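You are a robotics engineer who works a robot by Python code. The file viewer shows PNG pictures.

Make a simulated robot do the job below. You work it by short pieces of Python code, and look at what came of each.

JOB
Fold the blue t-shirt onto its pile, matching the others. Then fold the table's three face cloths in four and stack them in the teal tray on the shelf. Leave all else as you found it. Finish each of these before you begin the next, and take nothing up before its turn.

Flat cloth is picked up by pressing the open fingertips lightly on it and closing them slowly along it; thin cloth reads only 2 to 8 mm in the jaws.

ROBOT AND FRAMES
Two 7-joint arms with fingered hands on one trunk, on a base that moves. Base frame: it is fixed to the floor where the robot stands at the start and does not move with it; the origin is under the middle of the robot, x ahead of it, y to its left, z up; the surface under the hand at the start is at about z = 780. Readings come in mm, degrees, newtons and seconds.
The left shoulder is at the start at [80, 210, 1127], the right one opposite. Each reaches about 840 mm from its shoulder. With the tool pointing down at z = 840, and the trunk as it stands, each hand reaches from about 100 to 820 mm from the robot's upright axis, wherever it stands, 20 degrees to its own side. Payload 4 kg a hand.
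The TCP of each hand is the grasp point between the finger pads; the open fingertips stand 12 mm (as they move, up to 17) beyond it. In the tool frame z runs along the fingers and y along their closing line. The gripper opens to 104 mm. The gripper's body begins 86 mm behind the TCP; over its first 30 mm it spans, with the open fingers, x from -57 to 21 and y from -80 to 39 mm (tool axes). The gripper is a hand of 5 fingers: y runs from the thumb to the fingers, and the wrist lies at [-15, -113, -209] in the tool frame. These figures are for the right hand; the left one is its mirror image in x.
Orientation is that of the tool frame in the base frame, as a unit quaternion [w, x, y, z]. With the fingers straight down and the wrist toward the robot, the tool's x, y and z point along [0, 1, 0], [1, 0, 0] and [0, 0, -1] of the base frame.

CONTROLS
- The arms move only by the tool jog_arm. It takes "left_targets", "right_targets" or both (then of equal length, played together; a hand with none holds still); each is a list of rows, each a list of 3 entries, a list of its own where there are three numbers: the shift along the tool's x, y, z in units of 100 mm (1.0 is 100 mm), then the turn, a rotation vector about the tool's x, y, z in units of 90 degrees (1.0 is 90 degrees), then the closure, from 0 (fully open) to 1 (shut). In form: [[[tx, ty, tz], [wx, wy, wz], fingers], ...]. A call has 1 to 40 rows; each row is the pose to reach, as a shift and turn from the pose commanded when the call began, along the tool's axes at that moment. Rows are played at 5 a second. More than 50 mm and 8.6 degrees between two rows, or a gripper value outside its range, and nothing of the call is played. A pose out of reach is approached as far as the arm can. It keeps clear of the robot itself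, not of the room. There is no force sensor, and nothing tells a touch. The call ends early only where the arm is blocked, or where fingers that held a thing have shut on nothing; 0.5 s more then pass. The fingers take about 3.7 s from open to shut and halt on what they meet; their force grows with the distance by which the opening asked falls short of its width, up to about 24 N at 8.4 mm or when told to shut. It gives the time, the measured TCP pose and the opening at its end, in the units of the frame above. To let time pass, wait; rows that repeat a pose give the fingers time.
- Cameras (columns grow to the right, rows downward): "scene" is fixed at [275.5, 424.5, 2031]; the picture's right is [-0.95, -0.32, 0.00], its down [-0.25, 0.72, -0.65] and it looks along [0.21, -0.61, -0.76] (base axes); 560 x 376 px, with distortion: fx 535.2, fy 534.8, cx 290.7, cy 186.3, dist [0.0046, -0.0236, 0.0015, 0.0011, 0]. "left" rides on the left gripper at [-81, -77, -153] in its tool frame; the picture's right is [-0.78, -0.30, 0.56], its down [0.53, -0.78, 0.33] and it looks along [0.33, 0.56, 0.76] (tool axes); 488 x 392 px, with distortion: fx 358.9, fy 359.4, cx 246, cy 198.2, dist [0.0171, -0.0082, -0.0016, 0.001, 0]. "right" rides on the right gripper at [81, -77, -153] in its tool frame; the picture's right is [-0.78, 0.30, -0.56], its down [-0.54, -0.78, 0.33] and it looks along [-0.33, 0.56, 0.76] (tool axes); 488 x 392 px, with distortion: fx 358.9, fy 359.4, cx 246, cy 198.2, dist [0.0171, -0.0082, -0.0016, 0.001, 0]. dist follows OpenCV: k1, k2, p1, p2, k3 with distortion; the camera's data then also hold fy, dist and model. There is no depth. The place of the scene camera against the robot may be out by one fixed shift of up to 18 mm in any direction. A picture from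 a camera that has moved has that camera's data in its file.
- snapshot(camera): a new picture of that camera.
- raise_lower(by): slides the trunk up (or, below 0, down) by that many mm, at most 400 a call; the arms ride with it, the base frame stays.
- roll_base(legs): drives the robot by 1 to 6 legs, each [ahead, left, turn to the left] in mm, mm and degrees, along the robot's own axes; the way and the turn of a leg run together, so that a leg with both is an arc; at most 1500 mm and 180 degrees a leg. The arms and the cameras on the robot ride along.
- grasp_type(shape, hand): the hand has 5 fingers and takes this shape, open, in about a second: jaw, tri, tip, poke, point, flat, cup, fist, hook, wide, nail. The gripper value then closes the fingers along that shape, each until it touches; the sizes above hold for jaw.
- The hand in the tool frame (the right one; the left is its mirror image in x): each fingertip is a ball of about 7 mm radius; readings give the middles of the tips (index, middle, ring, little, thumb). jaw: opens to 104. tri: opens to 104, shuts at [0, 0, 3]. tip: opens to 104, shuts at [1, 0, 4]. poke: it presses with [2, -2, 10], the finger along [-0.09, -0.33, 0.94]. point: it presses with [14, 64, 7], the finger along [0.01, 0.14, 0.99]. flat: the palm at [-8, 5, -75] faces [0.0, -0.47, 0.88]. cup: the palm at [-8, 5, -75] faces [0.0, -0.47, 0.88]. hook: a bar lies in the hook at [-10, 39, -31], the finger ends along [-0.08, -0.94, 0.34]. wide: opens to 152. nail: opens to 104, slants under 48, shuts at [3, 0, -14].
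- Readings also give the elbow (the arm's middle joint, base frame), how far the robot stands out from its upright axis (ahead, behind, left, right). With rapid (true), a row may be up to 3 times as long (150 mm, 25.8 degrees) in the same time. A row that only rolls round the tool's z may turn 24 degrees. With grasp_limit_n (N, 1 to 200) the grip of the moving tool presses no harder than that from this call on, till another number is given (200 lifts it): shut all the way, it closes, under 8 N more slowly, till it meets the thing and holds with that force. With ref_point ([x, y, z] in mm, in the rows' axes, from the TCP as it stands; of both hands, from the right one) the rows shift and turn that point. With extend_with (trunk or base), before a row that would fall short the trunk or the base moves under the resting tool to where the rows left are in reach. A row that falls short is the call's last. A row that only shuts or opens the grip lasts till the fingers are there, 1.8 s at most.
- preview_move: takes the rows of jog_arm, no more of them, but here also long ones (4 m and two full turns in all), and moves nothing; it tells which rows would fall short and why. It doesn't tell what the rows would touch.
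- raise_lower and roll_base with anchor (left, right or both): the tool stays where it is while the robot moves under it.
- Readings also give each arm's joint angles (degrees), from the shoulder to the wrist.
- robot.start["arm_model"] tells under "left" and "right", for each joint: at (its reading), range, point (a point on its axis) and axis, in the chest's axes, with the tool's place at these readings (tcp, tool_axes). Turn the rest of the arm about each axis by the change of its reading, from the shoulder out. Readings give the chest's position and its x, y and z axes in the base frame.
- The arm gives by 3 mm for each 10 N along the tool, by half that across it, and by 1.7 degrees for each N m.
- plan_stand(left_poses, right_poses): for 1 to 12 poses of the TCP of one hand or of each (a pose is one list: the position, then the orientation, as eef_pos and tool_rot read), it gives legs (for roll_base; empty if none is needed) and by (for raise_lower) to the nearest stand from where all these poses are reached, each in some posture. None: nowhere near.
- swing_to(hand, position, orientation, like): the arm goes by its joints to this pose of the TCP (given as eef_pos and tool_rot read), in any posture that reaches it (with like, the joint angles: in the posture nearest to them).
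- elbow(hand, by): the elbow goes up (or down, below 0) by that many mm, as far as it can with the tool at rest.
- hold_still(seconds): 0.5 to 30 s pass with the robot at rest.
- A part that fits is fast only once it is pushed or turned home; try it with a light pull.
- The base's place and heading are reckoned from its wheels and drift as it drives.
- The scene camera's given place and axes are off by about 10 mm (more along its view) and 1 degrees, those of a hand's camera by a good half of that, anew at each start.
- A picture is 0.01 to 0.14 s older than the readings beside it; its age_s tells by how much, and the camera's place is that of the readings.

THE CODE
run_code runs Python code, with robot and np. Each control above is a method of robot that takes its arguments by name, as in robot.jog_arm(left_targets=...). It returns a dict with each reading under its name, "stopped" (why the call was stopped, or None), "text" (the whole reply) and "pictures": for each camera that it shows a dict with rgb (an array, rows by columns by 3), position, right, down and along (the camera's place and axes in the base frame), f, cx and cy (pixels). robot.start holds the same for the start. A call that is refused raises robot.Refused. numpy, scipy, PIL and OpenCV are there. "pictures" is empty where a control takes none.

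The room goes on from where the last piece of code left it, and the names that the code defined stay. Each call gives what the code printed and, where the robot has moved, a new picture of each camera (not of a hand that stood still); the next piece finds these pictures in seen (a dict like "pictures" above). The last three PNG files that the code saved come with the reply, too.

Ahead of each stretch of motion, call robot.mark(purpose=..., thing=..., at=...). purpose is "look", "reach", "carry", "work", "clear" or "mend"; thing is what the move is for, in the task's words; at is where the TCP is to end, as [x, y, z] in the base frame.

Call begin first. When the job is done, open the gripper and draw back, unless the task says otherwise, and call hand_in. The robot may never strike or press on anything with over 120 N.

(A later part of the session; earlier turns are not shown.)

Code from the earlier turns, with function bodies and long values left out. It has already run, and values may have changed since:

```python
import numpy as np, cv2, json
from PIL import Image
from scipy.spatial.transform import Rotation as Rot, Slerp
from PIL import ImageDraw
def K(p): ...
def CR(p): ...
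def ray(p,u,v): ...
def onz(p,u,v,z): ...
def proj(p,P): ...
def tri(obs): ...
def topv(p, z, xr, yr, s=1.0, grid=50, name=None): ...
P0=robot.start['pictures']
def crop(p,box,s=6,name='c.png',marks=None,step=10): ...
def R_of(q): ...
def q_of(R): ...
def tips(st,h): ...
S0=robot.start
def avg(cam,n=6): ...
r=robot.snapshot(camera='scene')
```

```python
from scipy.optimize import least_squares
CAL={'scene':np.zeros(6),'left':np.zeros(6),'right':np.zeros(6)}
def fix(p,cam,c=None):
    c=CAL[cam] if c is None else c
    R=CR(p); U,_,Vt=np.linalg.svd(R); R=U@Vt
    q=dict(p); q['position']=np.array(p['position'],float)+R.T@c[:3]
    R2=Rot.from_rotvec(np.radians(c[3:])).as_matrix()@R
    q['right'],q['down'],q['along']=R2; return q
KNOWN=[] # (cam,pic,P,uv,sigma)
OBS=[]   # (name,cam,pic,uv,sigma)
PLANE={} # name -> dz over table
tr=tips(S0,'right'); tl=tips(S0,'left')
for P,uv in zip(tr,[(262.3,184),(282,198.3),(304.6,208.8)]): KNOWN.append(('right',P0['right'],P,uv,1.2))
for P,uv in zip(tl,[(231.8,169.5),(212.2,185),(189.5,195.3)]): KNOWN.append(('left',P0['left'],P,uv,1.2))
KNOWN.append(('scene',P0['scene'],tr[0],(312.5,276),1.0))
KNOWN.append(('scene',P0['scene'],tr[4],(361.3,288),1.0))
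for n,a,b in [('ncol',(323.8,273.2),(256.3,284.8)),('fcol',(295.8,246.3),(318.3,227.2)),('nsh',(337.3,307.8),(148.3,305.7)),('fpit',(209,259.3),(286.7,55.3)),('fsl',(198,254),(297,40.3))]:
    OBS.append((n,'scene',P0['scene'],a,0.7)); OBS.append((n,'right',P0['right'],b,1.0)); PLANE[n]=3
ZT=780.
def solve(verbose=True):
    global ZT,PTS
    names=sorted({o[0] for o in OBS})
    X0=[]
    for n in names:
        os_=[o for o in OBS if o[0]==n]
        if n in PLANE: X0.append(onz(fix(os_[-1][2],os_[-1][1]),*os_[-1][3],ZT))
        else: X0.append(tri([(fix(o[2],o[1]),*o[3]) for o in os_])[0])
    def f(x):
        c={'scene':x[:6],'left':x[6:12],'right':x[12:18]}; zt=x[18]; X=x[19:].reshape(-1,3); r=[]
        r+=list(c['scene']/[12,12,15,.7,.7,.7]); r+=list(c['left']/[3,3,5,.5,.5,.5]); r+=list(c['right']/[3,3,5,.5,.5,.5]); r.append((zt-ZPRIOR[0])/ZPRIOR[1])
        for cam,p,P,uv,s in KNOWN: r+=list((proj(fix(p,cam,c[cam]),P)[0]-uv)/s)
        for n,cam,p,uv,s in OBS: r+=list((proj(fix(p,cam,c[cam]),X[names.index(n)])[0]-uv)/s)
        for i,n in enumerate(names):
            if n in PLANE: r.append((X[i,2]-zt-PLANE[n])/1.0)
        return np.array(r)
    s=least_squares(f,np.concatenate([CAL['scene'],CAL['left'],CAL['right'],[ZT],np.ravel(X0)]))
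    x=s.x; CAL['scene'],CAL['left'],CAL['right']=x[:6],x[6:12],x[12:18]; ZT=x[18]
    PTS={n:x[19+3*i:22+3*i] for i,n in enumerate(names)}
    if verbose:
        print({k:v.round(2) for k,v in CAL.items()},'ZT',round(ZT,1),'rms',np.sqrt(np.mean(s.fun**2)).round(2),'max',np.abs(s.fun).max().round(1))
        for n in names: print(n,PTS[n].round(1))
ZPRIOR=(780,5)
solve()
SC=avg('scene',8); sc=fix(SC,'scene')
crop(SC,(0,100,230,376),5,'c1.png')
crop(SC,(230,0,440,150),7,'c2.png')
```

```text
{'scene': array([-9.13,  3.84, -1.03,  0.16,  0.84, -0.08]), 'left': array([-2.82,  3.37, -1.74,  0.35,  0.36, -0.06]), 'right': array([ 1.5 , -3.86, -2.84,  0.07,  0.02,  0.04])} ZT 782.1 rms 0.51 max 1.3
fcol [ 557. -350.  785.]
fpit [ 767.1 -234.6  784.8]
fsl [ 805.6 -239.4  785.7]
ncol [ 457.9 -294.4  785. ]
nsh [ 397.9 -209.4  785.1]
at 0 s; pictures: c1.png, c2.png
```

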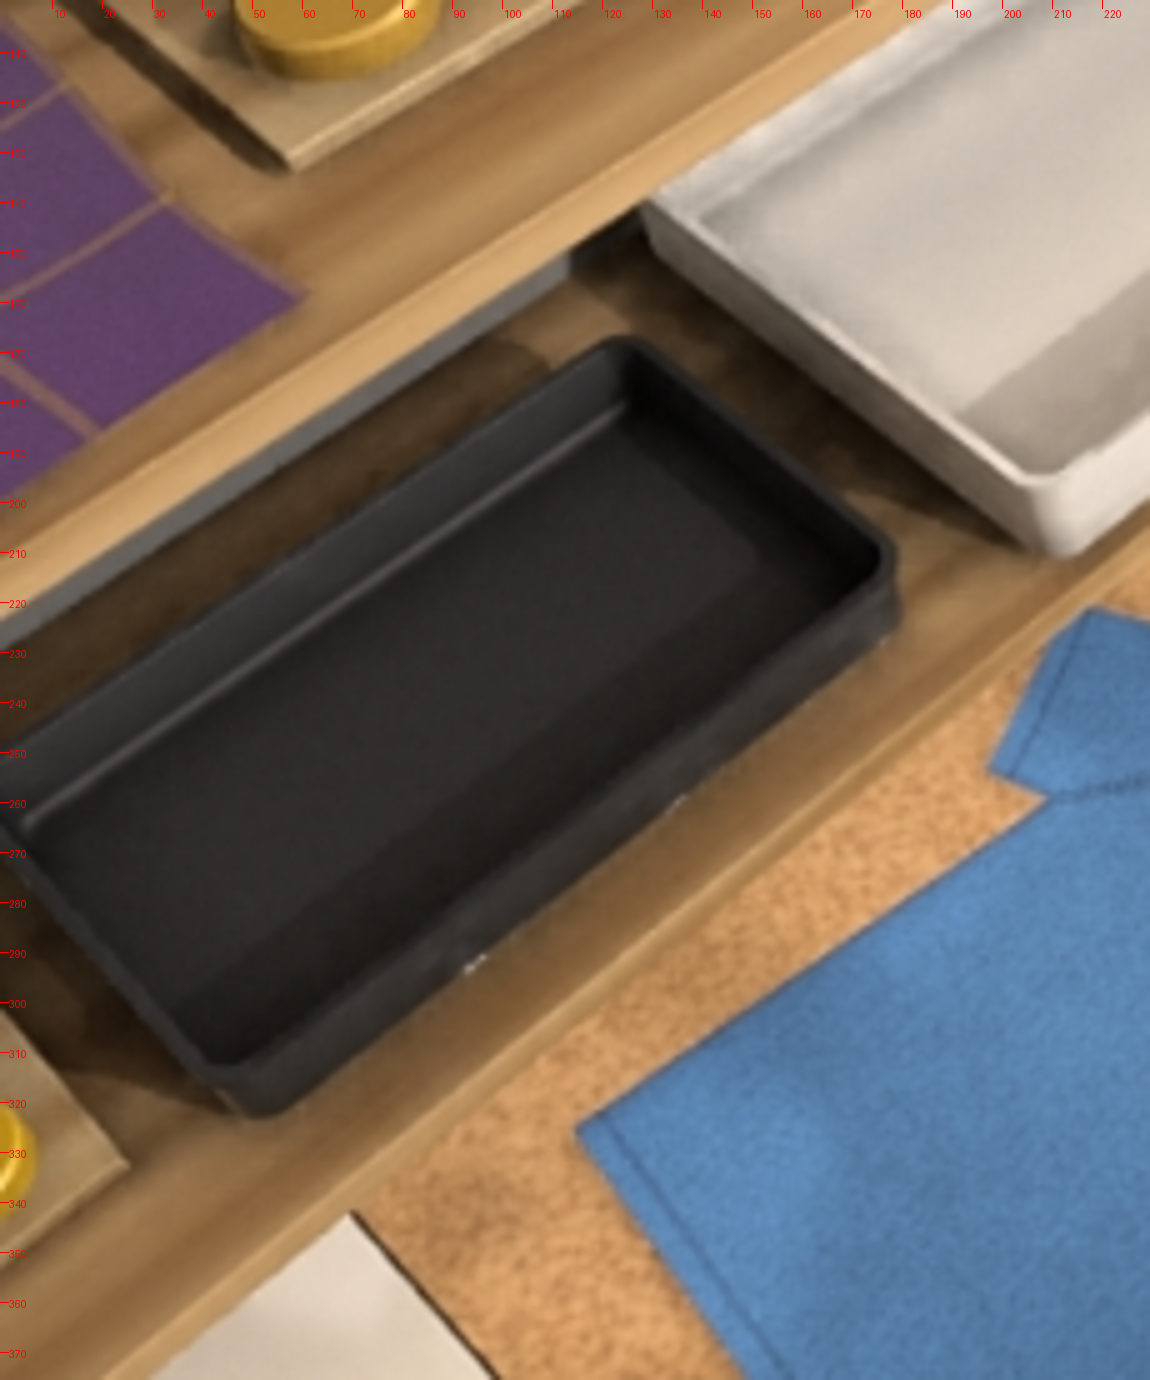

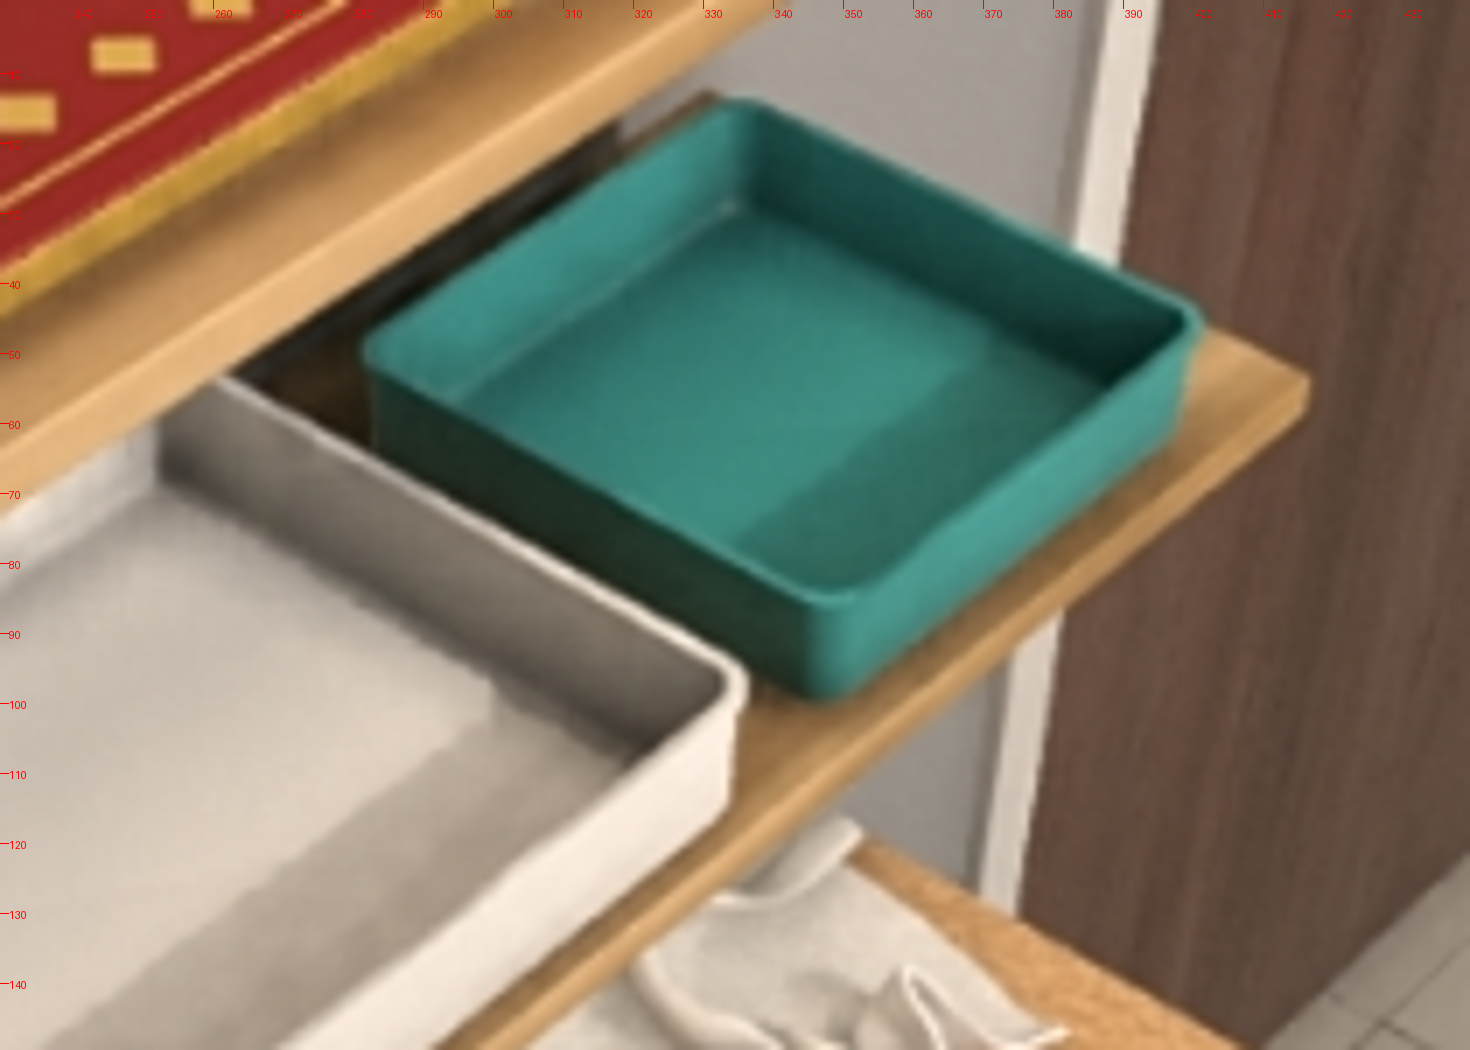

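```python
rc=fix(P0['right'],'right'); lc=fix(P0['left'],'left')
def px3(u,v): return ((u+.5)/3-.5,(v+.5)/3-.5)
fe=[onz(sc,*px3(*a),ZT) for a in [(1062,1110),(1225,918),(1480,603)]]
re=[onz(sc,*px3(*a),ZT) for a in [(1062,362),(1480,603)]]
be=[onz(rc,*px3(*a),ZT) for a in [(922,2),(1280,520)]]
le=[onz(lc,*px3(*a),ZT) for a in [(752,5),(728,900)]]+[onz(sc,*px3(*a),ZT) for a in [(212,1028),(298,1126)]]
for n,e in [('front',fe),('right',re),('back',be),('left',le)]:
    print(n,np.round(e,0).tolist(), np.degrees(np.arctan2(*(e[-1]-e[0])[[1,0]])).round(1))
TH=np.radians(-22.5)
U=np.array([np.cos(TH),np.sin(TH),0]);V=np.array([-np.sin(TH),np.cos(TH),0]);Z=np.array([0,0,1.])
RT=np.stack([U,V,Z],1)
def T(P): return np.array(P,float)@RT   # base->table
def B(P): return np.array(P,float)@RT.T # table->base
for n,e in [('front',fe),('right',re),('back',be),('left',le)]: print(n,T(e).round(0).tolist())
def onu(p,u,v,uu):
    d=ray(p,u,v);o=p['position']; return o+d*(uu-o@U)/(d@U)
for wall in (935,950):
    for a in [(0,229.5),(112,154),(331,12.5)]:
        print(wall,'shelf rear',T(onu(sc,*a,wall)).round(0))
    print('upper rear',[T(onu(sc,*px3(*a),wall)).round(0) for a in [(0,178),(310,25)]])
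print('cam',T(sc['position']))
```

```text
front [[317.0, -68.0, 782.0], [228.0, -274.0, 782.0], [59.0, -694.0, 782.0]] -112.4
right [[538.0, -899.0, 782.0], [59.0, -694.0, 782.0]] 156.9
back [[918.0, -231.0, 782.0], [788.0, -545.0, 782.0]] -112.5
left [[947.0, 112.0, 782.0], [572.0, 267.0, 782.0], [992.0, 93.0, 782.0], [880.0, 140.0, 782.0]] 157.2
front [[319.0, 58.0, 782.0], [316.0, -166.0, 782.0], [320.0, -619.0, 782.0]]
right [[841.0, -624.0, 782.0], [320.0, -619.0, 782.0]]
back [[937.0, 138.0, 782.0], [937.0, -202.0, 782.0]]
left [[832.0, 466.0, 782.0], [427.0, 466.0, 782.0], [881.0, 465.0, 782.0], [760.0, 466.0, 782.0]]
935 shelf rear [ 935.  439. 1181.]
935 shelf rear [ 935.  171. 1183.]
935 shelf rear [ 935. -590. 1171.]
upper rear [array([ 935.,  291., 1503.]), array([ 935.,   88., 1501.])]
950 shelf rear [ 950.  438. 1166.]
950 shelf rear [ 950.  165. 1168.]
950 shelf rear [ 950. -610. 1155.]
upper rear [array([ 950.,  287., 1494.]), array([ 950.,   81., 1492.])]
cam [  96.56249735  506.34198642 2029.30436526]
at 0 s; pictures: none, as the robot has not moved
```

```python
for z in (1165,1180):
    print(z,'front top',[T(onz(sc,*a,z)).round(0).tolist() for a in [(416.5,53.5),(292,150),(20,375)]])
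uf=T(onz(sc,416.5,53.5,1175))[0]
print('front bottom',[T(onu(sc,*a,uf)).round(0).tolist() for a in [(416,58.5),(381,87),(70,342)]])
for z in (1490,1503): print(z,'upper front',[T(onz(sc,*a,z)).round(0).tolist() for a in [(337,0),(230,63),(0,212)]])
print('tray bottom',[T(onz(sc,*a,1175)).round(0).tolist() for a in [(347,99.5),(397,62),(283,64)]])
for z in (1220,1230): print('tray rim',z,[T(onz(sc,*a,z)).round(0).tolist() for a in [(347,87),(403,44),(335,12.5),(280,50)]])
def topT(p,z,ur,vr,s=1.0,grid=50,name=None,marks=None):
    us=np.arange(ur[1],ur[0],-1/s); vs=np.arange(vr[1],vr[0],-1/s)
    X,Y=np.meshgrid(us,vs,indexing='ij')
    uv=proj(p,B(np.stack([X.ravel(),Y.ravel(),np.full(X.size,z)],1))).astype(np.float32)
    im=cv2.remap(p['rgb'],uv[:,0].reshape(X.shape),uv[:,1].reshape(X.shape),cv2.INTER_CUBIC)
    I=Image.fromarray(im); d=ImageDraw.Draw(I,'RGBA')
    if grid:
        for x in range(int(np.ceil(ur[0]/grid))*grid,int(ur[1])+1,grid):
            r=(ur[1]-x)*s; d.line([(0,r),(I.width,r)],fill=(255,255,255,60)); d.text((2,r),str(x),fill=(255,0,0,255))
        for y in range(int(np.ceil(vr[0]/grid))*grid,int(vr[1])+1,grid):
            c=(vr[1]-y)*s; d.line([(c,0),(c,I.height)],fill=(255,255,255,60)); d.text((c+1,2),str(y),fill=(255,0,0,255))
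    if marks is not None:
        for m in marks:
            r=(ur[1]-m[0])*s;c=(vr[1]-m[1])*s; d.ellipse([c-4,r-4,c+4,r+4],outline=(255,0,0,255))
    if name: I.save(name)
    return I
topT(sc,ZT+2,(280,960),(-660,520),1.4,name='t1.png')
topT(lc,ZT+25,(380,1000),(250,1000),1.8,name='t2.png')
SH={'fhem':onz(sc,114.7,325.5,785),'nhem':onz(lc,287.3,247.8,785),'npit':onz(sc,297.7,357,785),'nsl_lo':onz(sc,303.5,372,785),'nsl_hi':onz(sc,352.3,364.5,785),'fsl_hi':onz(rc,*px3(1062,282),785),'fsh':onz(sc,*px3(788,703),785)}
SH.update({k:PTS[k] for k in PTS})
for k,v in SH.items(): print(k,T(v).round(0))
```

```text
1165 front top [[645.0, -592.0, 1165.0], [657.0, -110.0, 1165.0], [654.0, 565.0, 1165.0]]
1180 front top [[635.0, -573.0, 1180.0], [648.0, -99.0, 1180.0], [644.0, 564.0, 1180.0]]
front bottom [[639.0, -583.0, 1157.0], [639.0, -424.0, 1159.0], [639.0, 478.0, 1169.0]]
1490 upper front [[641.0, -222.0, 1490.0], [655.0, 41.0, 1490.0], [655.0, 449.0, 1490.0]]
1503 upper front [[628.0, -205.0, 1503.0], [641.0, 52.0, 1503.0], [642.0, 451.0, 1503.0]]
tray bottom [[663.0, -316.0, 1175.0], [656.0, -516.0, 1175.0], [874.0, -317.0, 1175.0]]
tray rim 1220 [[661.0, -308.0, 1220.0], [658.0, -534.0, 1220.0], [878.0, -534.0, 1220.0], [877.0, -311.0, 1220.0]]
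tray rim 1230 [[654.0, -297.0, 1230.0], [651.0, -521.0, 1230.0], [869.0, -521.0, 1230.0], [867.0, -301.0, 1230.0]]
fhem [833. 366. 785.]
nhem [471. 414. 785.]
npit [437. 123. 785.]
nsl_lo [403. 141. 785.]
nsl_hi [328.  51. 785.]
fsl_hi [885. -22. 785.]
fsh [748. -79. 785.]
fcol [ 649. -110.  785.]
fpit [799.  77. 785.]
fsl [836.  87. 786.]
ncol [536. -97. 785.]
nsh [448. -41. 785.]
at 0 s; pictures: t1.png, t2.png
```

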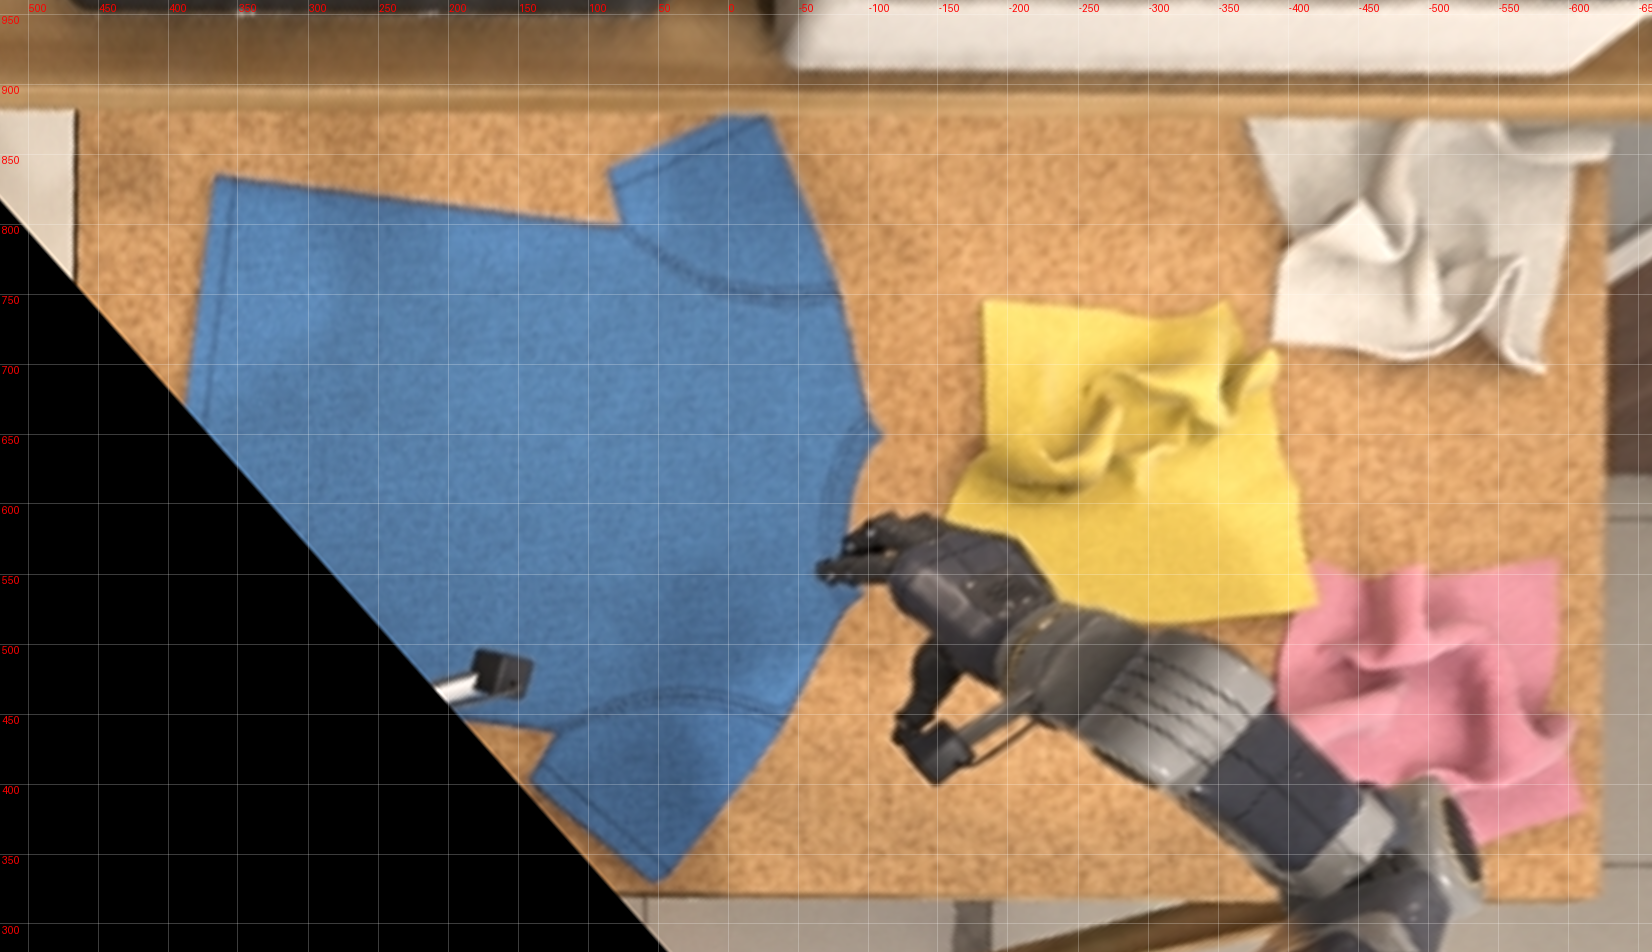

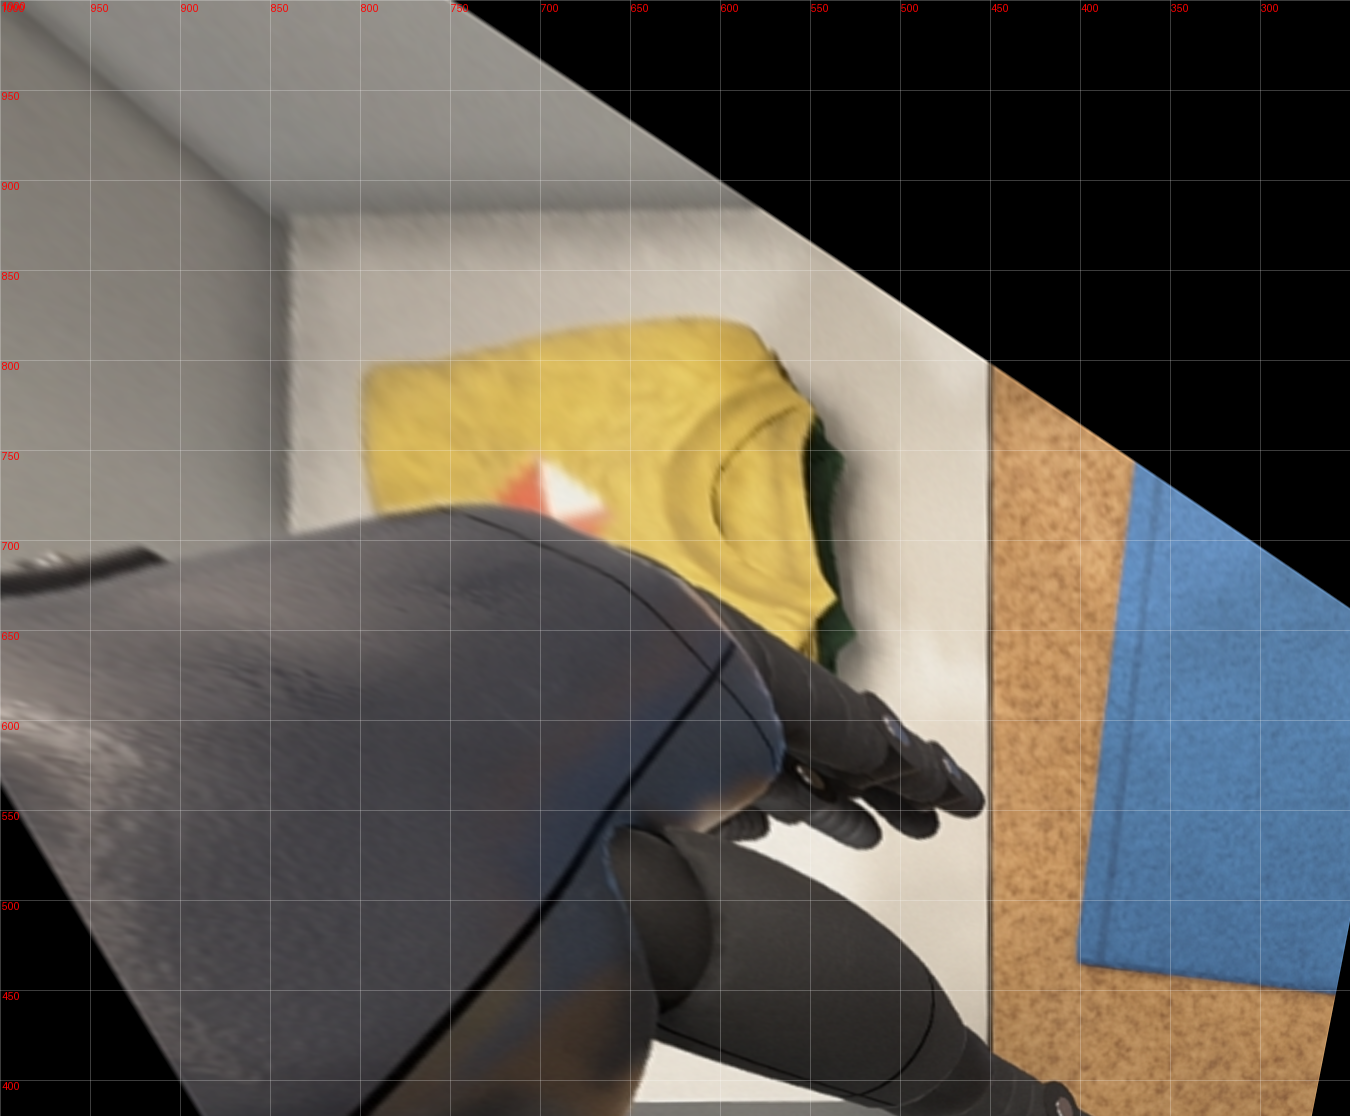

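```python
AM=S0['arm_model']
def fk(h,q,full=False):
    m=AM[h]; R=np.eye(3); t=np.zeros(3); pts=[]
    for i in range(7):
        a=np.array(m['axis'][i]); a/=np.linalg.norm(a); p=np.array(m['point'][i])
        pts.append(R@p+t)
        Ri=Rot.from_rotvec(a*np.radians(q[i]-m['at'][i])).as_matrix()
        t=t+R@(p-Ri@p); R=R@Ri
    P=R@np.array(m['tcp'])+t; RR=R@np.array(m['tool_axes']).T
    return (P,RR,np.array(pts)) if full else (P,RR)
marks=[]
for z in (100,300,780,1127):
    for a in np.radians(np.arange(0,360,15)):
        rr=270 if z<400 else 130
        marks.append([rr*np.cos(a),rr*np.sin(a),z])
crop(SC,(400,190,560,376),6,'c1.png',proj(sc,np.array(marks)))
print(proj(sc,[[0,0,0],[0,0,300],[0,0,780],[0,0,1127],[80,-210,1127],[80,-210,1197],[155,-435,942]]).round(0))
for a in [(222,392),(240,366),(229,375)]:
    print([T(onz(lc,*a,z)).round(0).tolist() for z in (300,450,600)])
print(robot.plan_stand(left_poses=[list(B([810,345,792]))+q_of(RT@np.array([[0,1,0],[1,0,0],[0,0,-1.]]))],right_poses=[list(B([845,25,792]))+q_of(RT@np.array([[0,1,0],[1,0,0],[0,0,-1.]]))]))
```

```text
[[424. 511.]
 [442. 493.]
 [488. 447.]
 [544. 390.]
 [506. 272.]
 [517. 253.]
 [460. 228.]]
[[281.0, 855.0, 300.0], [301.0, 740.0, 450.0], [321.0, 626.0, 600.0]]
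[[340.0, 804.0, 300.0], [348.0, 699.0, 450.0], [357.0, 594.0, 600.0]]
[[319.0, 836.0, 300.0], [331.0, 725.0, 450.0], [344.0, 614.0, 600.0]]
{'stopped': None, 'text': 'legs: [[300.0, 0.0, 0.0]]\nby: 0.0', 'legs': [[300.0, 0.0, 0.0]], 'by': 0.0, 'pictures': {}}
at 0 s; pictures: scene, c1.png
```

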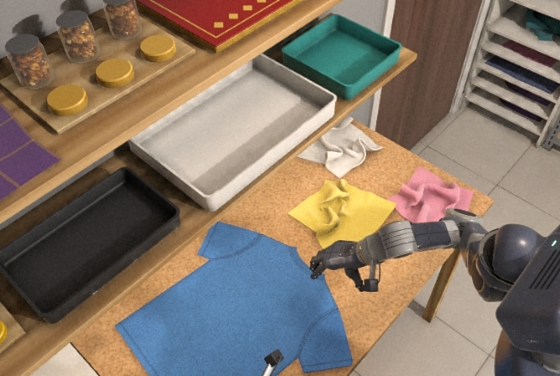

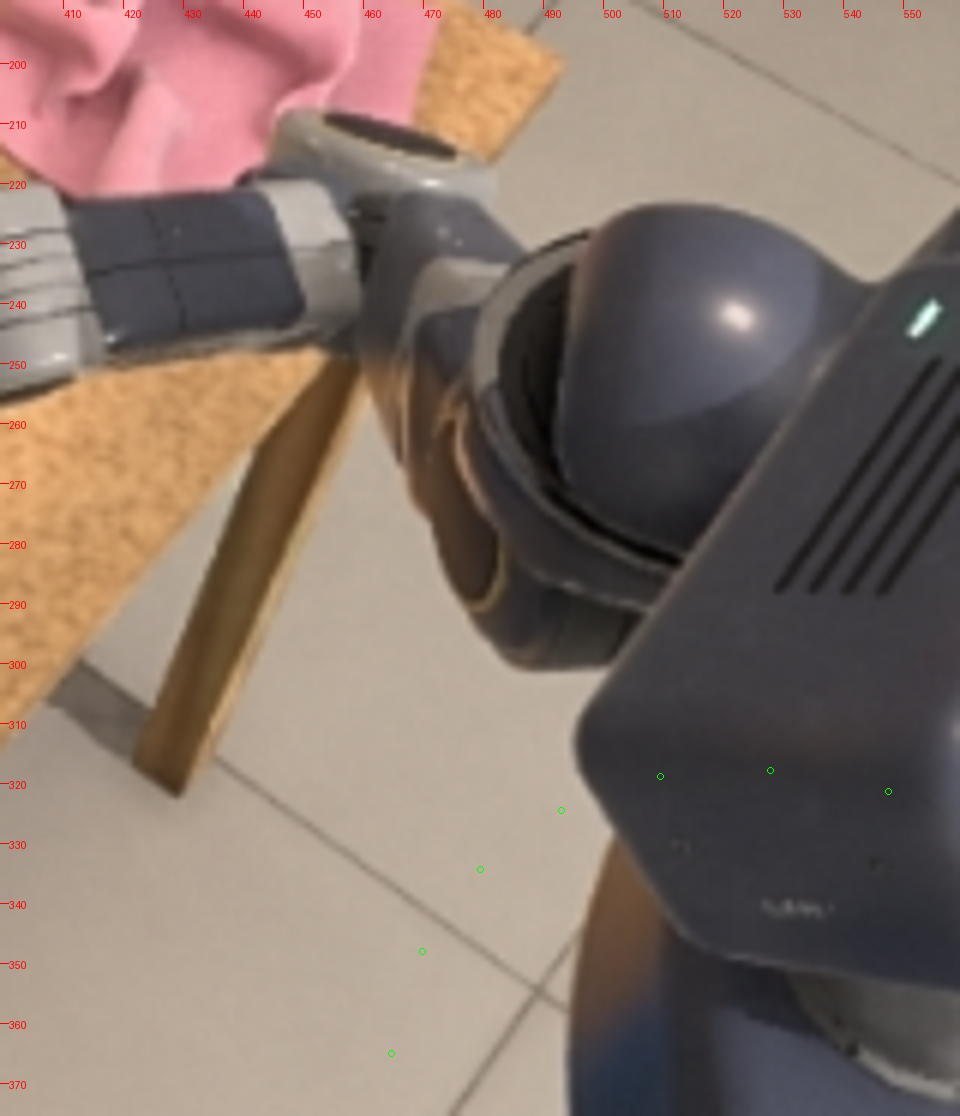

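```python
RD=np.array([[0,1,0],[1,0,0],[0,0,-1.]])
def ori(yaw,pitch=0,roll=0):
    # table frame; yaw about z (0: facing the wall), pitch>0: fingers point forward, roll>0: fingers point to the left
    return RT@Rot.from_euler('z',yaw,degrees=True).as_matrix()@Rot.from_euler('x',roll,degrees=True).as_matrix()@Rot.from_euler('y',-pitch,degrees=True).as_matrix()@RD
ST=dict(S0); CMD={}; GR={'left':0.,'right':0.}; TIPLOG=[]
def sync(hs=('left','right')):
    for h in hs: CMD[h]=(np.array(ST[h+'_eef_pos'],float),R_of(ST[h+'_tool_rot']))
sync()
def upd(r,show=True):
    for k,v in r.items():
        if k!='pictures': ST[k]=v
    for h in ('left','right'): TIPLOG.append((h,ST[h+'_shape'],GR[h],ST[h+'_width'],np.array(ST[h+'_fingertips'])))
    if show: status()
def status():
    print('t',ST['time'],'stopped',ST['stopped'],'base',T(list(ST['robot x, y, heading'][:2])+[0])[:2].round(0),round(ST['robot x, y, heading'][2]+22.5,1),'chest z',ST['chest position'][2])
    for h in ('left','right'):
        P=np.array(ST[h+'_eef_pos']); R=R_of(ST[h+'_tool_rot'])
        print(' ',h,T(P).round(1),'err',T(P-CMD[h][0]).round(1),round(np.degrees(Rot.from_matrix(CMD[h][1].T@R).magnitude()),1),'w',ST[h+'_width'],'tip z',(tips(ST,h)[:,2]-7).round(1),'elbow',T(ST[h+'_elbow']).round(0))
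def rows_of(h,poses,start=None):
    P0_,R0=start or CMD[h]; out=[]
    for P,R,g in poses:
        out.append([[float(x) for x in R0.T@(P-P0_)/100],[float(x) for x in np.degrees(Rot.from_matrix(R0.T@R).as_rotvec())/90],float(np.clip(g,0,1))])
    return out
from scipy.interpolate import PchipInterpolator
def path(h,way,start=None):
    # way: list of (n_rows, table pos, R, closure); smooth through the way points
    P,R=(start[:2] if start else CMD[h]); g=start[2] if start else GR[h]
    ts=[0];Ps=[T(P)];Rs=[R];gs=[g]
    for n,p,r_,g_ in way:
        ts.append(ts[-1]+n);Ps.append(np.array(p,float));Rs.append(r_);gs.append(g_)
    t=np.arange(1,ts[-1]+1)
    tt=[-1]+ts+[ts[-1]+1]
    Pi=PchipInterpolator(tt,np.array([Ps[0]]+Ps+[Ps[-1]]))(t)
    Ri=Slerp(ts,Rot.from_matrix(np.array(Rs)))(t).as_matrix()
    gi=np.interp(t,ts,gs)
    return [(B(p),r_,g_) for p,r_,g_ in zip(Pi,Ri,gi)]
def steps(h,poses,start=None):
    P,R=(start[:2] if start else CMD[h]); a=b=0
    for p,r_,g in poses:
        a=max(a,np.linalg.norm(p-P)); b=max(b,np.degrees(Rot.from_matrix(R.T@r_).magnitude())); P,R=p,r_
    return round(a,1),round(b,1)
def play(left=None,right=None,show=True,**kw):
    d={k:v for k,v in (('left',left),('right',right)) if v}
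    n=max(len(v) for v in d.values())
    d={k:v+[v[-1]]*(n-len(v)) for k,v in d.items()}
    for h,v in d.items():
        a,b=steps(h,v); assert kw.get('rapid') or (a<=50 and b<=8.6),(h,a,b)
    for i in range(0,n,40):
        r=robot.jog_arm(**{h+'_targets':rows_of(h,v[i:i+40]) for h,v in d.items()},**kw)
        for h,v in d.items():
            P,R,g=v[i:i+40][-1]; CMD[h]=(P,R); GR[h]=g
        upd(r,False)
        if r['stopped']:
            print('STOPPED',r['stopped']); print(r['text'][:600]); break
    if show: status()
    return r
def prev(left=None,right=None):
    d={k:v for k,v in (('left',left),('right',right)) if v}
    n=max(len(v) for v in d.values()); d={k:v+[v[-1]]*(n-len(v)) for k,v in d.items()}
    idx=np.unique(np.linspace(0,n-1,min(n,40)).round().astype(int))
    r=robot.preview_move(**{h+'_targets':rows_of(h,[v[i] for i in idx]) for h,v in d.items()}); print(r['text']); return r
def campose(h,P,R):
    p0=fix(P0[h],h); Pa=np.array(S0[h+'_eef_pos']); Ra=R_of(S0[h+'_tool_rot'])
    q=dict(p0); q['position']=P+R@Ra.T@(p0['position']-Pa)
    for k in ('right','down','along'): q[k]=R@Ra.T@p0[k]
    return q
maskL=np.zeros((392,488),np.uint8)
cv2.fillPoly(maskL,[np.array([(0,185),(40,160),(110,114),(150,118),(205,135),(243,165),(240,182),(200,207),(175,222),(215,262),(230,295),(280,328),(312,365),(312,392),(0,392)])],1)
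free=cv2.distanceTransform(np.pad(1-maskL,1),cv2.DIST_L2,3)[1:-1,1:-1]
pile=B(np.array([[u,v,812] for u in np.linspace(600,830,5) for v in np.linspace(525,815,5)]))
res=[]
for u in range(520,720,25):
  for v in range(380,680,25):
    for z in (900,930):
      for yaw in range(20,90,10):
        for pitch in (0,15,30):
            R=ori(yaw,pitch); P=B([u,v,z]); w=T(P+R@np.array([15,-113,-209]))
            if w[2]>1090 and w[0]>560: continue
            uv=proj(campose('left',P,R),pile).round().astype(int)
            ok=(uv[:,0]>=0)&(uv[:,0]<488)&(uv[:,1]>=0)&(uv[:,1]<392)
            n=(free[uv[ok,1],uv[ok,0]]>3).sum()
            res.append((n,u,v,z,yaw,pitch))
res.sort(key=lambda a:(-a[0],a[2]+3*a[4]+3*a[5])); print(res[:15])
```

```text
[(np.int64(25), 545, 380, 930, 70, 15), (np.int64(25), 520, 430, 930, 50, 30), (np.int64(25), 545, 405, 930, 60, 30), (np.int64(25), 595, 405, 930, 60, 30), (np.int64(25), 520, 455, 930, 50, 30), (np.int64(25), 545, 455, 930, 50, 30), (np.int64(25), 570, 430, 930, 60, 30), (np.int64(25), 595, 430, 930, 60, 30), (np.int64(25), 620, 430, 930, 60, 30), (np.int64(25), 595, 405, 930, 70, 30), (np.int64(25), 620, 405, 930, 70, 30), (np.int64(25), 620, 380, 900, 80, 30), (np.int64(25), 545, 480, 930, 50, 30), (np.int64(25), 595, 455, 930, 60, 30), (np.int64(25), 620, 455, 930, 60, 30)]
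at 0 s; pictures: none, as the robot has not moved
```

```python
def chest_of(stand):
    u,v,hd,cz=stand
    return B([u,v,cz]), RT@Rot.from_euler('z',hd,degrees=True).as_matrix()
def cur_stand():
    c=T(ST['chest position']); return (c[0],c[1],ST['robot x, y, heading'][2]+22.5,c[2])
def fkj(h,q):
    m=AM[h]; R=np.eye(3); t=np.zeros(3); pts=[];axs=[]
    for i in range(7):
        a=AX[h][i]; p=PT[h][i]
        pts.append(R@p+t); axs.append(R@a)
        th=np.radians(q[i]-m['at'][i]); Kx=np.array([[0,-a[2],a[1]],[a[2],0,-a[0]],[-a[1],a[0],0]])
        Ri=np.eye(3)+np.sin(th)*Kx+(1-np.cos(th))*Kx@Kx
        t=t+R@(p-Ri@p); R=R@Ri
    P=R@np.array(m['tcp'])+t; RR=R@TA[h]; pts=np.array(pts);axs=np.array(axs)
    return P,RR,pts,np.vstack([np.cross(axs,P-pts).T,axs.T*300])
AX={h:[np.array(a)/np.linalg.norm(a) for a in AM[h]['axis']] for h in AM}; PT={h:np.array(AM[h]['point']) for h in AM}
TA={h:Rot.from_matrix(np.array(AM[h]['tool_axes']).T).as_matrix() for h in AM}
def ik(h,P,R,stand,q0,it=60,margin=4,center=0.15):
    c,Rc=chest_of(stand); Pd=Rc.T@(P-c); Rd=Rc.T@R
    rg=np.array(AM[h]['range']); lo=rg[:,0]+margin;hi=rg[:,1]-margin; mid=rg.mean(1); half=(rg[:,1]-rg[:,0])/2
    q=np.array(q0,float)
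    for k in range(it):
        p,r_,pts,J=fkj(h,q)
        e=np.concatenate([Pd-p,300*Rot.from_matrix(Rd@r_.T).as_rotvec()])
        if np.linalg.norm(e)<0.3 and k>6: break
        x=(q-mid)/half; w=1/(1+8*np.abs(x)**8)
        Jp=(J*w).T@np.linalg.inv((J*w)@J.T+100*np.eye(6))
        dq=Jp@e
        if k<it-10: dq=dq+(np.eye(7)-Jp@J)@(-center*x**5)
        dq=np.degrees(dq); m=np.abs(dq).max()
        if m>12: dq*=12/m
        q=np.clip(q+dq,lo,hi)
    p,r_,pts,J=fkj(h,q); e=np.concatenate([Pd-p,300*Rot.from_matrix(Rd@r_.T).as_rotvec()])
    return q,np.linalg.norm(e),T(pts@Rc.T+c)
def chk(h,seq,stand,q0=None):
    q=np.array(ST[h+'_joint angles'] if q0 is None else q0)
    for p,R in seq:
        q,e,pts=ik(h,B(p),R,stand,q)
        print(h,np.round(p),'err',round(e,1),'q',q.round(0),'elbow',pts[3].round(0),'wrist',pts[5].round(0))
    return q
for stand in [(110,110,0,1127),(130,100,0,1090)]:
    print(stand)
    chk('left',[([644,280,926],ori(0)),([595,405,930],ori(60,30)),([810,345,792],ori(-7)),([740,350,880],ori(-7,30)),([660,360,810],ori(-7,45))],stand)
    chk('right',[([845,25,792],ori(-7)),([730,40,940],ori(-7,30)),([550,60,810],ori(-7,45)),([380,90,792],ori(-7))],stand)
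```

```text
(110, 110, 0, 1127)
left [644 280 926] err 0.2 q [-46.  58.  58. 103. -38. -93. -31.] elbow [349. 131. 960.] wrist [ 530.  295. 1135.]
left [595 405 930] err 0.1 q [-62.  35.  59. 110. -81. -72.  39.] elbow [249. 168. 876.] wrist [ 481.  237. 1054.]
left [810 345 792] err 0.0 q [-14.  60.  52.  49. -23. -62. -34.] elbow [430. 245. 966.] wrist [ 699.  374. 1001.]
left [740 350 880] err 0.0 q [-33.  39.  63.  94.  12. -62. -50.] elbow [331. 208. 888.] wrist [ 540.  390. 1004.]
left [660 360 810] err 0.0 q [-62. -12.  70.  99.  58. -18. -47.] elbow [139. 374. 835.] wrist [435. 403. 878.]
right [845  25 792] err 0.0 q [  0.  70. -61.  29.  32. -55.  40.] elbow [ 465. -117. 1014.] wrist [ 731.   24. 1001.]
right [730  40 940] err 0.0 q [ 22.  59. -74.  95.  -2. -80.  67.] elbow [ 417. -214.  970.] wrist [ 527.   50. 1064.]
right [550  60 810] err 0.2 q [  47.   29. -125.  105.  -58.  -88.   92.] elbow [ 284. -225.  872.] wrist [322.  73. 878.]
right [380  90 792] err 0.0 q [  49.    9. -121.  125.  -30. -110.   67.] elbow [ 214. -155.  833.] wrist [ 266.   89. 1001.]
(130, 100, 0, 1090)
left [644 280 926] err 0.3 q [-49.  69.  63. 107. -49. -94. -40.] elbow [377.  91. 977.] wrist [ 531.  295. 1135.]
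left [595 405 930] err 0.0 q [-64.  42.  62. 116. -83. -69.  30.] elbow [277. 127. 862.] wrist [ 481.  237. 1054.]
left [810 345 792] err 0.0 q [-18.  62.  59.  59. -27. -69. -39.] elbow [451. 215. 942.] wrist [ 699.  374. 1001.]
left [740 350 880] err 0.0 q [-35.  47.  70. 101.   6. -71. -55.] elbow [374. 172. 882.] wrist [ 540.  390. 1004.]
left [660 360 810] err 0.1 q [-71.  22. 110. 107.  53. -53. -73.] elbow [229. 194. 814.] wrist [435. 403. 878.]
right [845  25 792] err 0.0 q [  4.  70. -62.  41.  31. -64.  44.] elbow [ 484. -147.  979.] wrist [ 731.   24. 1001.]
right [730  40 940] err 0.0 q [ 20.  65. -73.  99.   2. -87.  67.] elbow [ 452. -221.  957.] wrist [ 527.   50. 1064.]
right [550  60 810] err 0.3 q [  40.   30. -122.  112.  -57.  -95.   86.] elbow [ 318. -225.  836.] wrist [322.  73. 878.]
right [380  90 792] err 0.2 q [ 28. -29. -88. 128. -61. -94.  38.] elbow [ 68. -59. 829.] wrist [ 266.   89. 1001.]
at 0 s; pictures: none, as the robot has not moved
```

```python
def leg_to(u,v,hd):
    x,y,h0=ST['robot x, y, heading']; d=B([u,v,0])[:2]-[x,y]; th=np.radians(hd-22.5-h0)
    a=-np.radians(h0)-th/2; k=1 if abs(th)<1e-4 else (th/2)/np.sin(th/2)
    return [float(k*(np.cos(a)*d[0]-np.sin(a)*d[1])),float(k*(np.sin(a)*d[0]+np.cos(a)*d[1])),float(np.degrees(th))]
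def mark(purpose,thing,p): robot.mark(purpose=purpose,thing=thing,at=[float(x) for x in B(p)])
lg=leg_to(120,110,0); print(lg)
mark('reach','blue t-shirt',[654,280,926])
r=robot.roll_base(legs=[lg]); 
for k,v in r.items():
    if k!='pictures': ST[k]=v
sync(); upd(r); print(r['text'])
```

```text
[141.04761171823185, 87.54673788847623, -22.600000000000005]
t 2.2 stopped None base [127. 117.] 0.3 chest z 1127.4
  left [656.3 287.9 926.4] err [0. 0. 0.] 0.0 w 103.6 tip z [916.3 915.5 919.4 938.5 917.8] elbow [366. 166. 933.]
  right [530.  -97.5 904.1] err [0. 0. 0.] 0.0 w 103.6 tip z [893.8 892.8 896.5 916.2 894.7] elbow [ 279. -318.  942.]
time: 2.2
left_eef_pos: [716.5, 14.8, 926.4]
left_tool_rot: [-0.001, 0.83, 0.558, 0.0]
left_width: 103.6
left_shape: jaw
left_fingertips: [[-6.1, 58.0, 3.0], [11.0, 58.4, 3.8], [27.5, 60.3, -0.1], [42.8, 57.2, -19.1], [-0.2, -58.9, 1.7]]
left_joint angles: [-40.7, 52.2, 49.2, 103.6, -31.8, -97.7, -25.5]
left_elbow: [402.0, 13.0, 933.0]
right_eef_pos: [452.3, -292.9, 904.1]
right_tool_rot: [-0.002, 0.83, 0.558, 0.0]
right_width: 103.6
right_shape: jaw
right_fingertips: [[6.0, 58.6, 3.1], [-11.1, 59.2, 4.1], [-27.9, 59.5, 0.3], [-43.8, 57.2, -19.4], [-0.3, -58.8, 2.6]]
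right_joint angles: [67.0, 52.9, -74.9, 131.1, 39.0, -97.7, 41.6]
right_elbow: [136.0, -401.0, 942.0]
trunk travel left (down, up): [-502.0, 338.0]
robot x, y, heading: [162.2, 59.9, -22.2]
stands out: [610.0, 270.0, 300.0, 510.0]
chest position: [159.6, 57.8, 1127.4]
chest axes: [[0.9258, -0.3781, -0.0021], [0.3781, 0.9258, 0.0009], [0.0016, -0.0016, 1.0]]
at 2 s; pictures: scene, right, left
```

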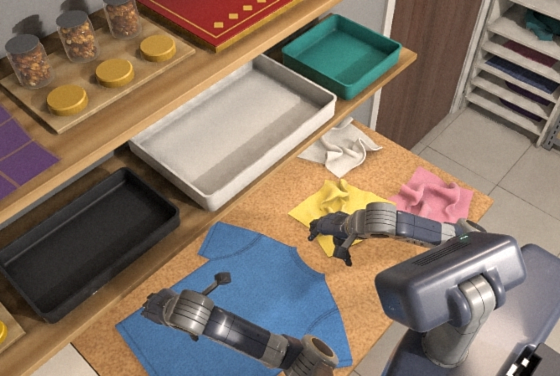

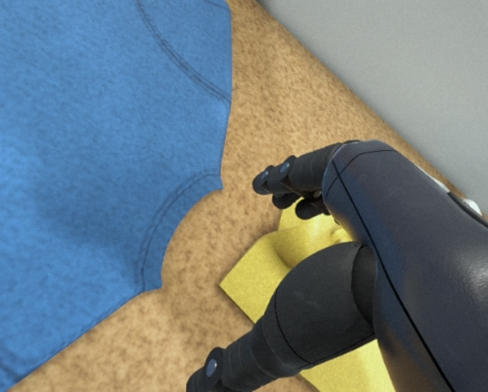

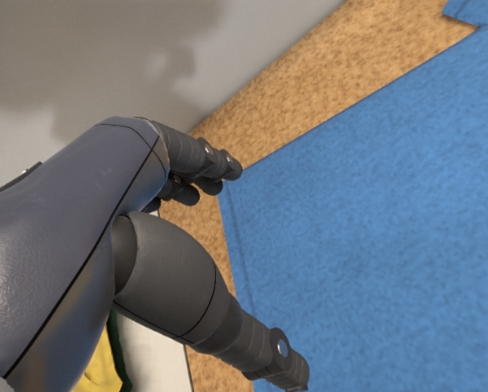

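```python
P1=dict(seen)
L=path('left',[(10,[600,410,925],ori(60,28),0.25)])
Rr=path('right',[(10,[770,20,865],ori(-7),0.5)])
print(steps('left',L),steps('right',Rr)); r=prev(L,Rr)
```

```text
(np.float64(19.9), np.float64(6.5)) (np.float64(40.0), np.float64(0.7))
every row is in reach
left fingertips at the last pose, as now bent (base frame): [[756.0, 177.0, 950.0], [747.0, 192.0, 949.0], [736.0, 205.0, 953.0], [718.0, 210.0, 969.0], [670.0, 119.0, 896.0]]
right fingertips at the last pose, as now bent (base frame): [[772.0, -299.0, 863.0], [765.0, -314.0, 862.0], [756.0, -329.0, 866.0], [747.0, -341.0, 885.0], [667.0, -246.0, 864.0]]
at 2 s; pictures: scene
```

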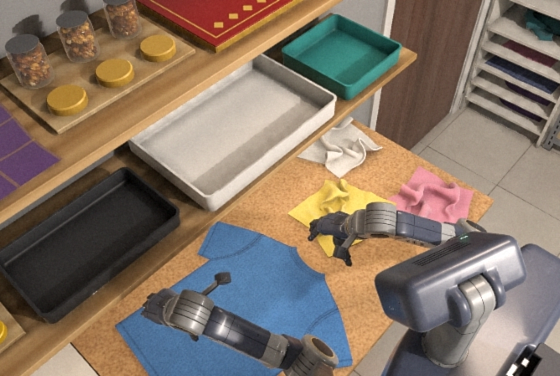

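```python
mark('look','pile of t-shirts',[600,410,925])
r=play(L,Rr)
print(ST['left_fingertips'],ST['right_fingertips'],ST['left_joint angles'])
S2=dict(ST)
P2={c:avg(c,5) for c in ('left','right','scene')}
crop(P2['left'],(0,0,488,392),3,'c1.png',step=20)
topT(fix(P2['left'],'left'),810,(480,960),(400,920),2.2,name='t1.png')
```

```text
t 5.5 stopped None base [127. 117.] 0.3 chest z 1127.0
  left [599.3 411.4 924.8] err [-0.7  1.4 -0.2] 0.3 w 79.6 tip z [935.9 935.3 941.1 951.7 892.9] elbow [262. 205. 858.]
  right [769.2  21.2 865.9] err [-0.8  1.2  0.9] 0.3 w 52.4 tip z [855.5 854.4 859.4 868.8 855.3] elbow [ 457. -197. 1001.]
[[-6.4, 46.0, 4.1], [11.6, 46.2, 4.8], [27.7, 47.4, -1.2], [42.2, 46.6, -13.6], [0.2, -47.0, 3.1]] [[5.8, 33.0, 3.5], [-10.0, 33.2, 4.6], [-27.5, 33.4, -0.4], [-42.3, 32.8, -9.9], [0.5, -33.5, 3.5]] [-57.5, 28.8, 51.0, 112.6, -74.3, -79.0, 38.9]
at 6 s; pictures: scene, right, left, c1.png, t1.png
```

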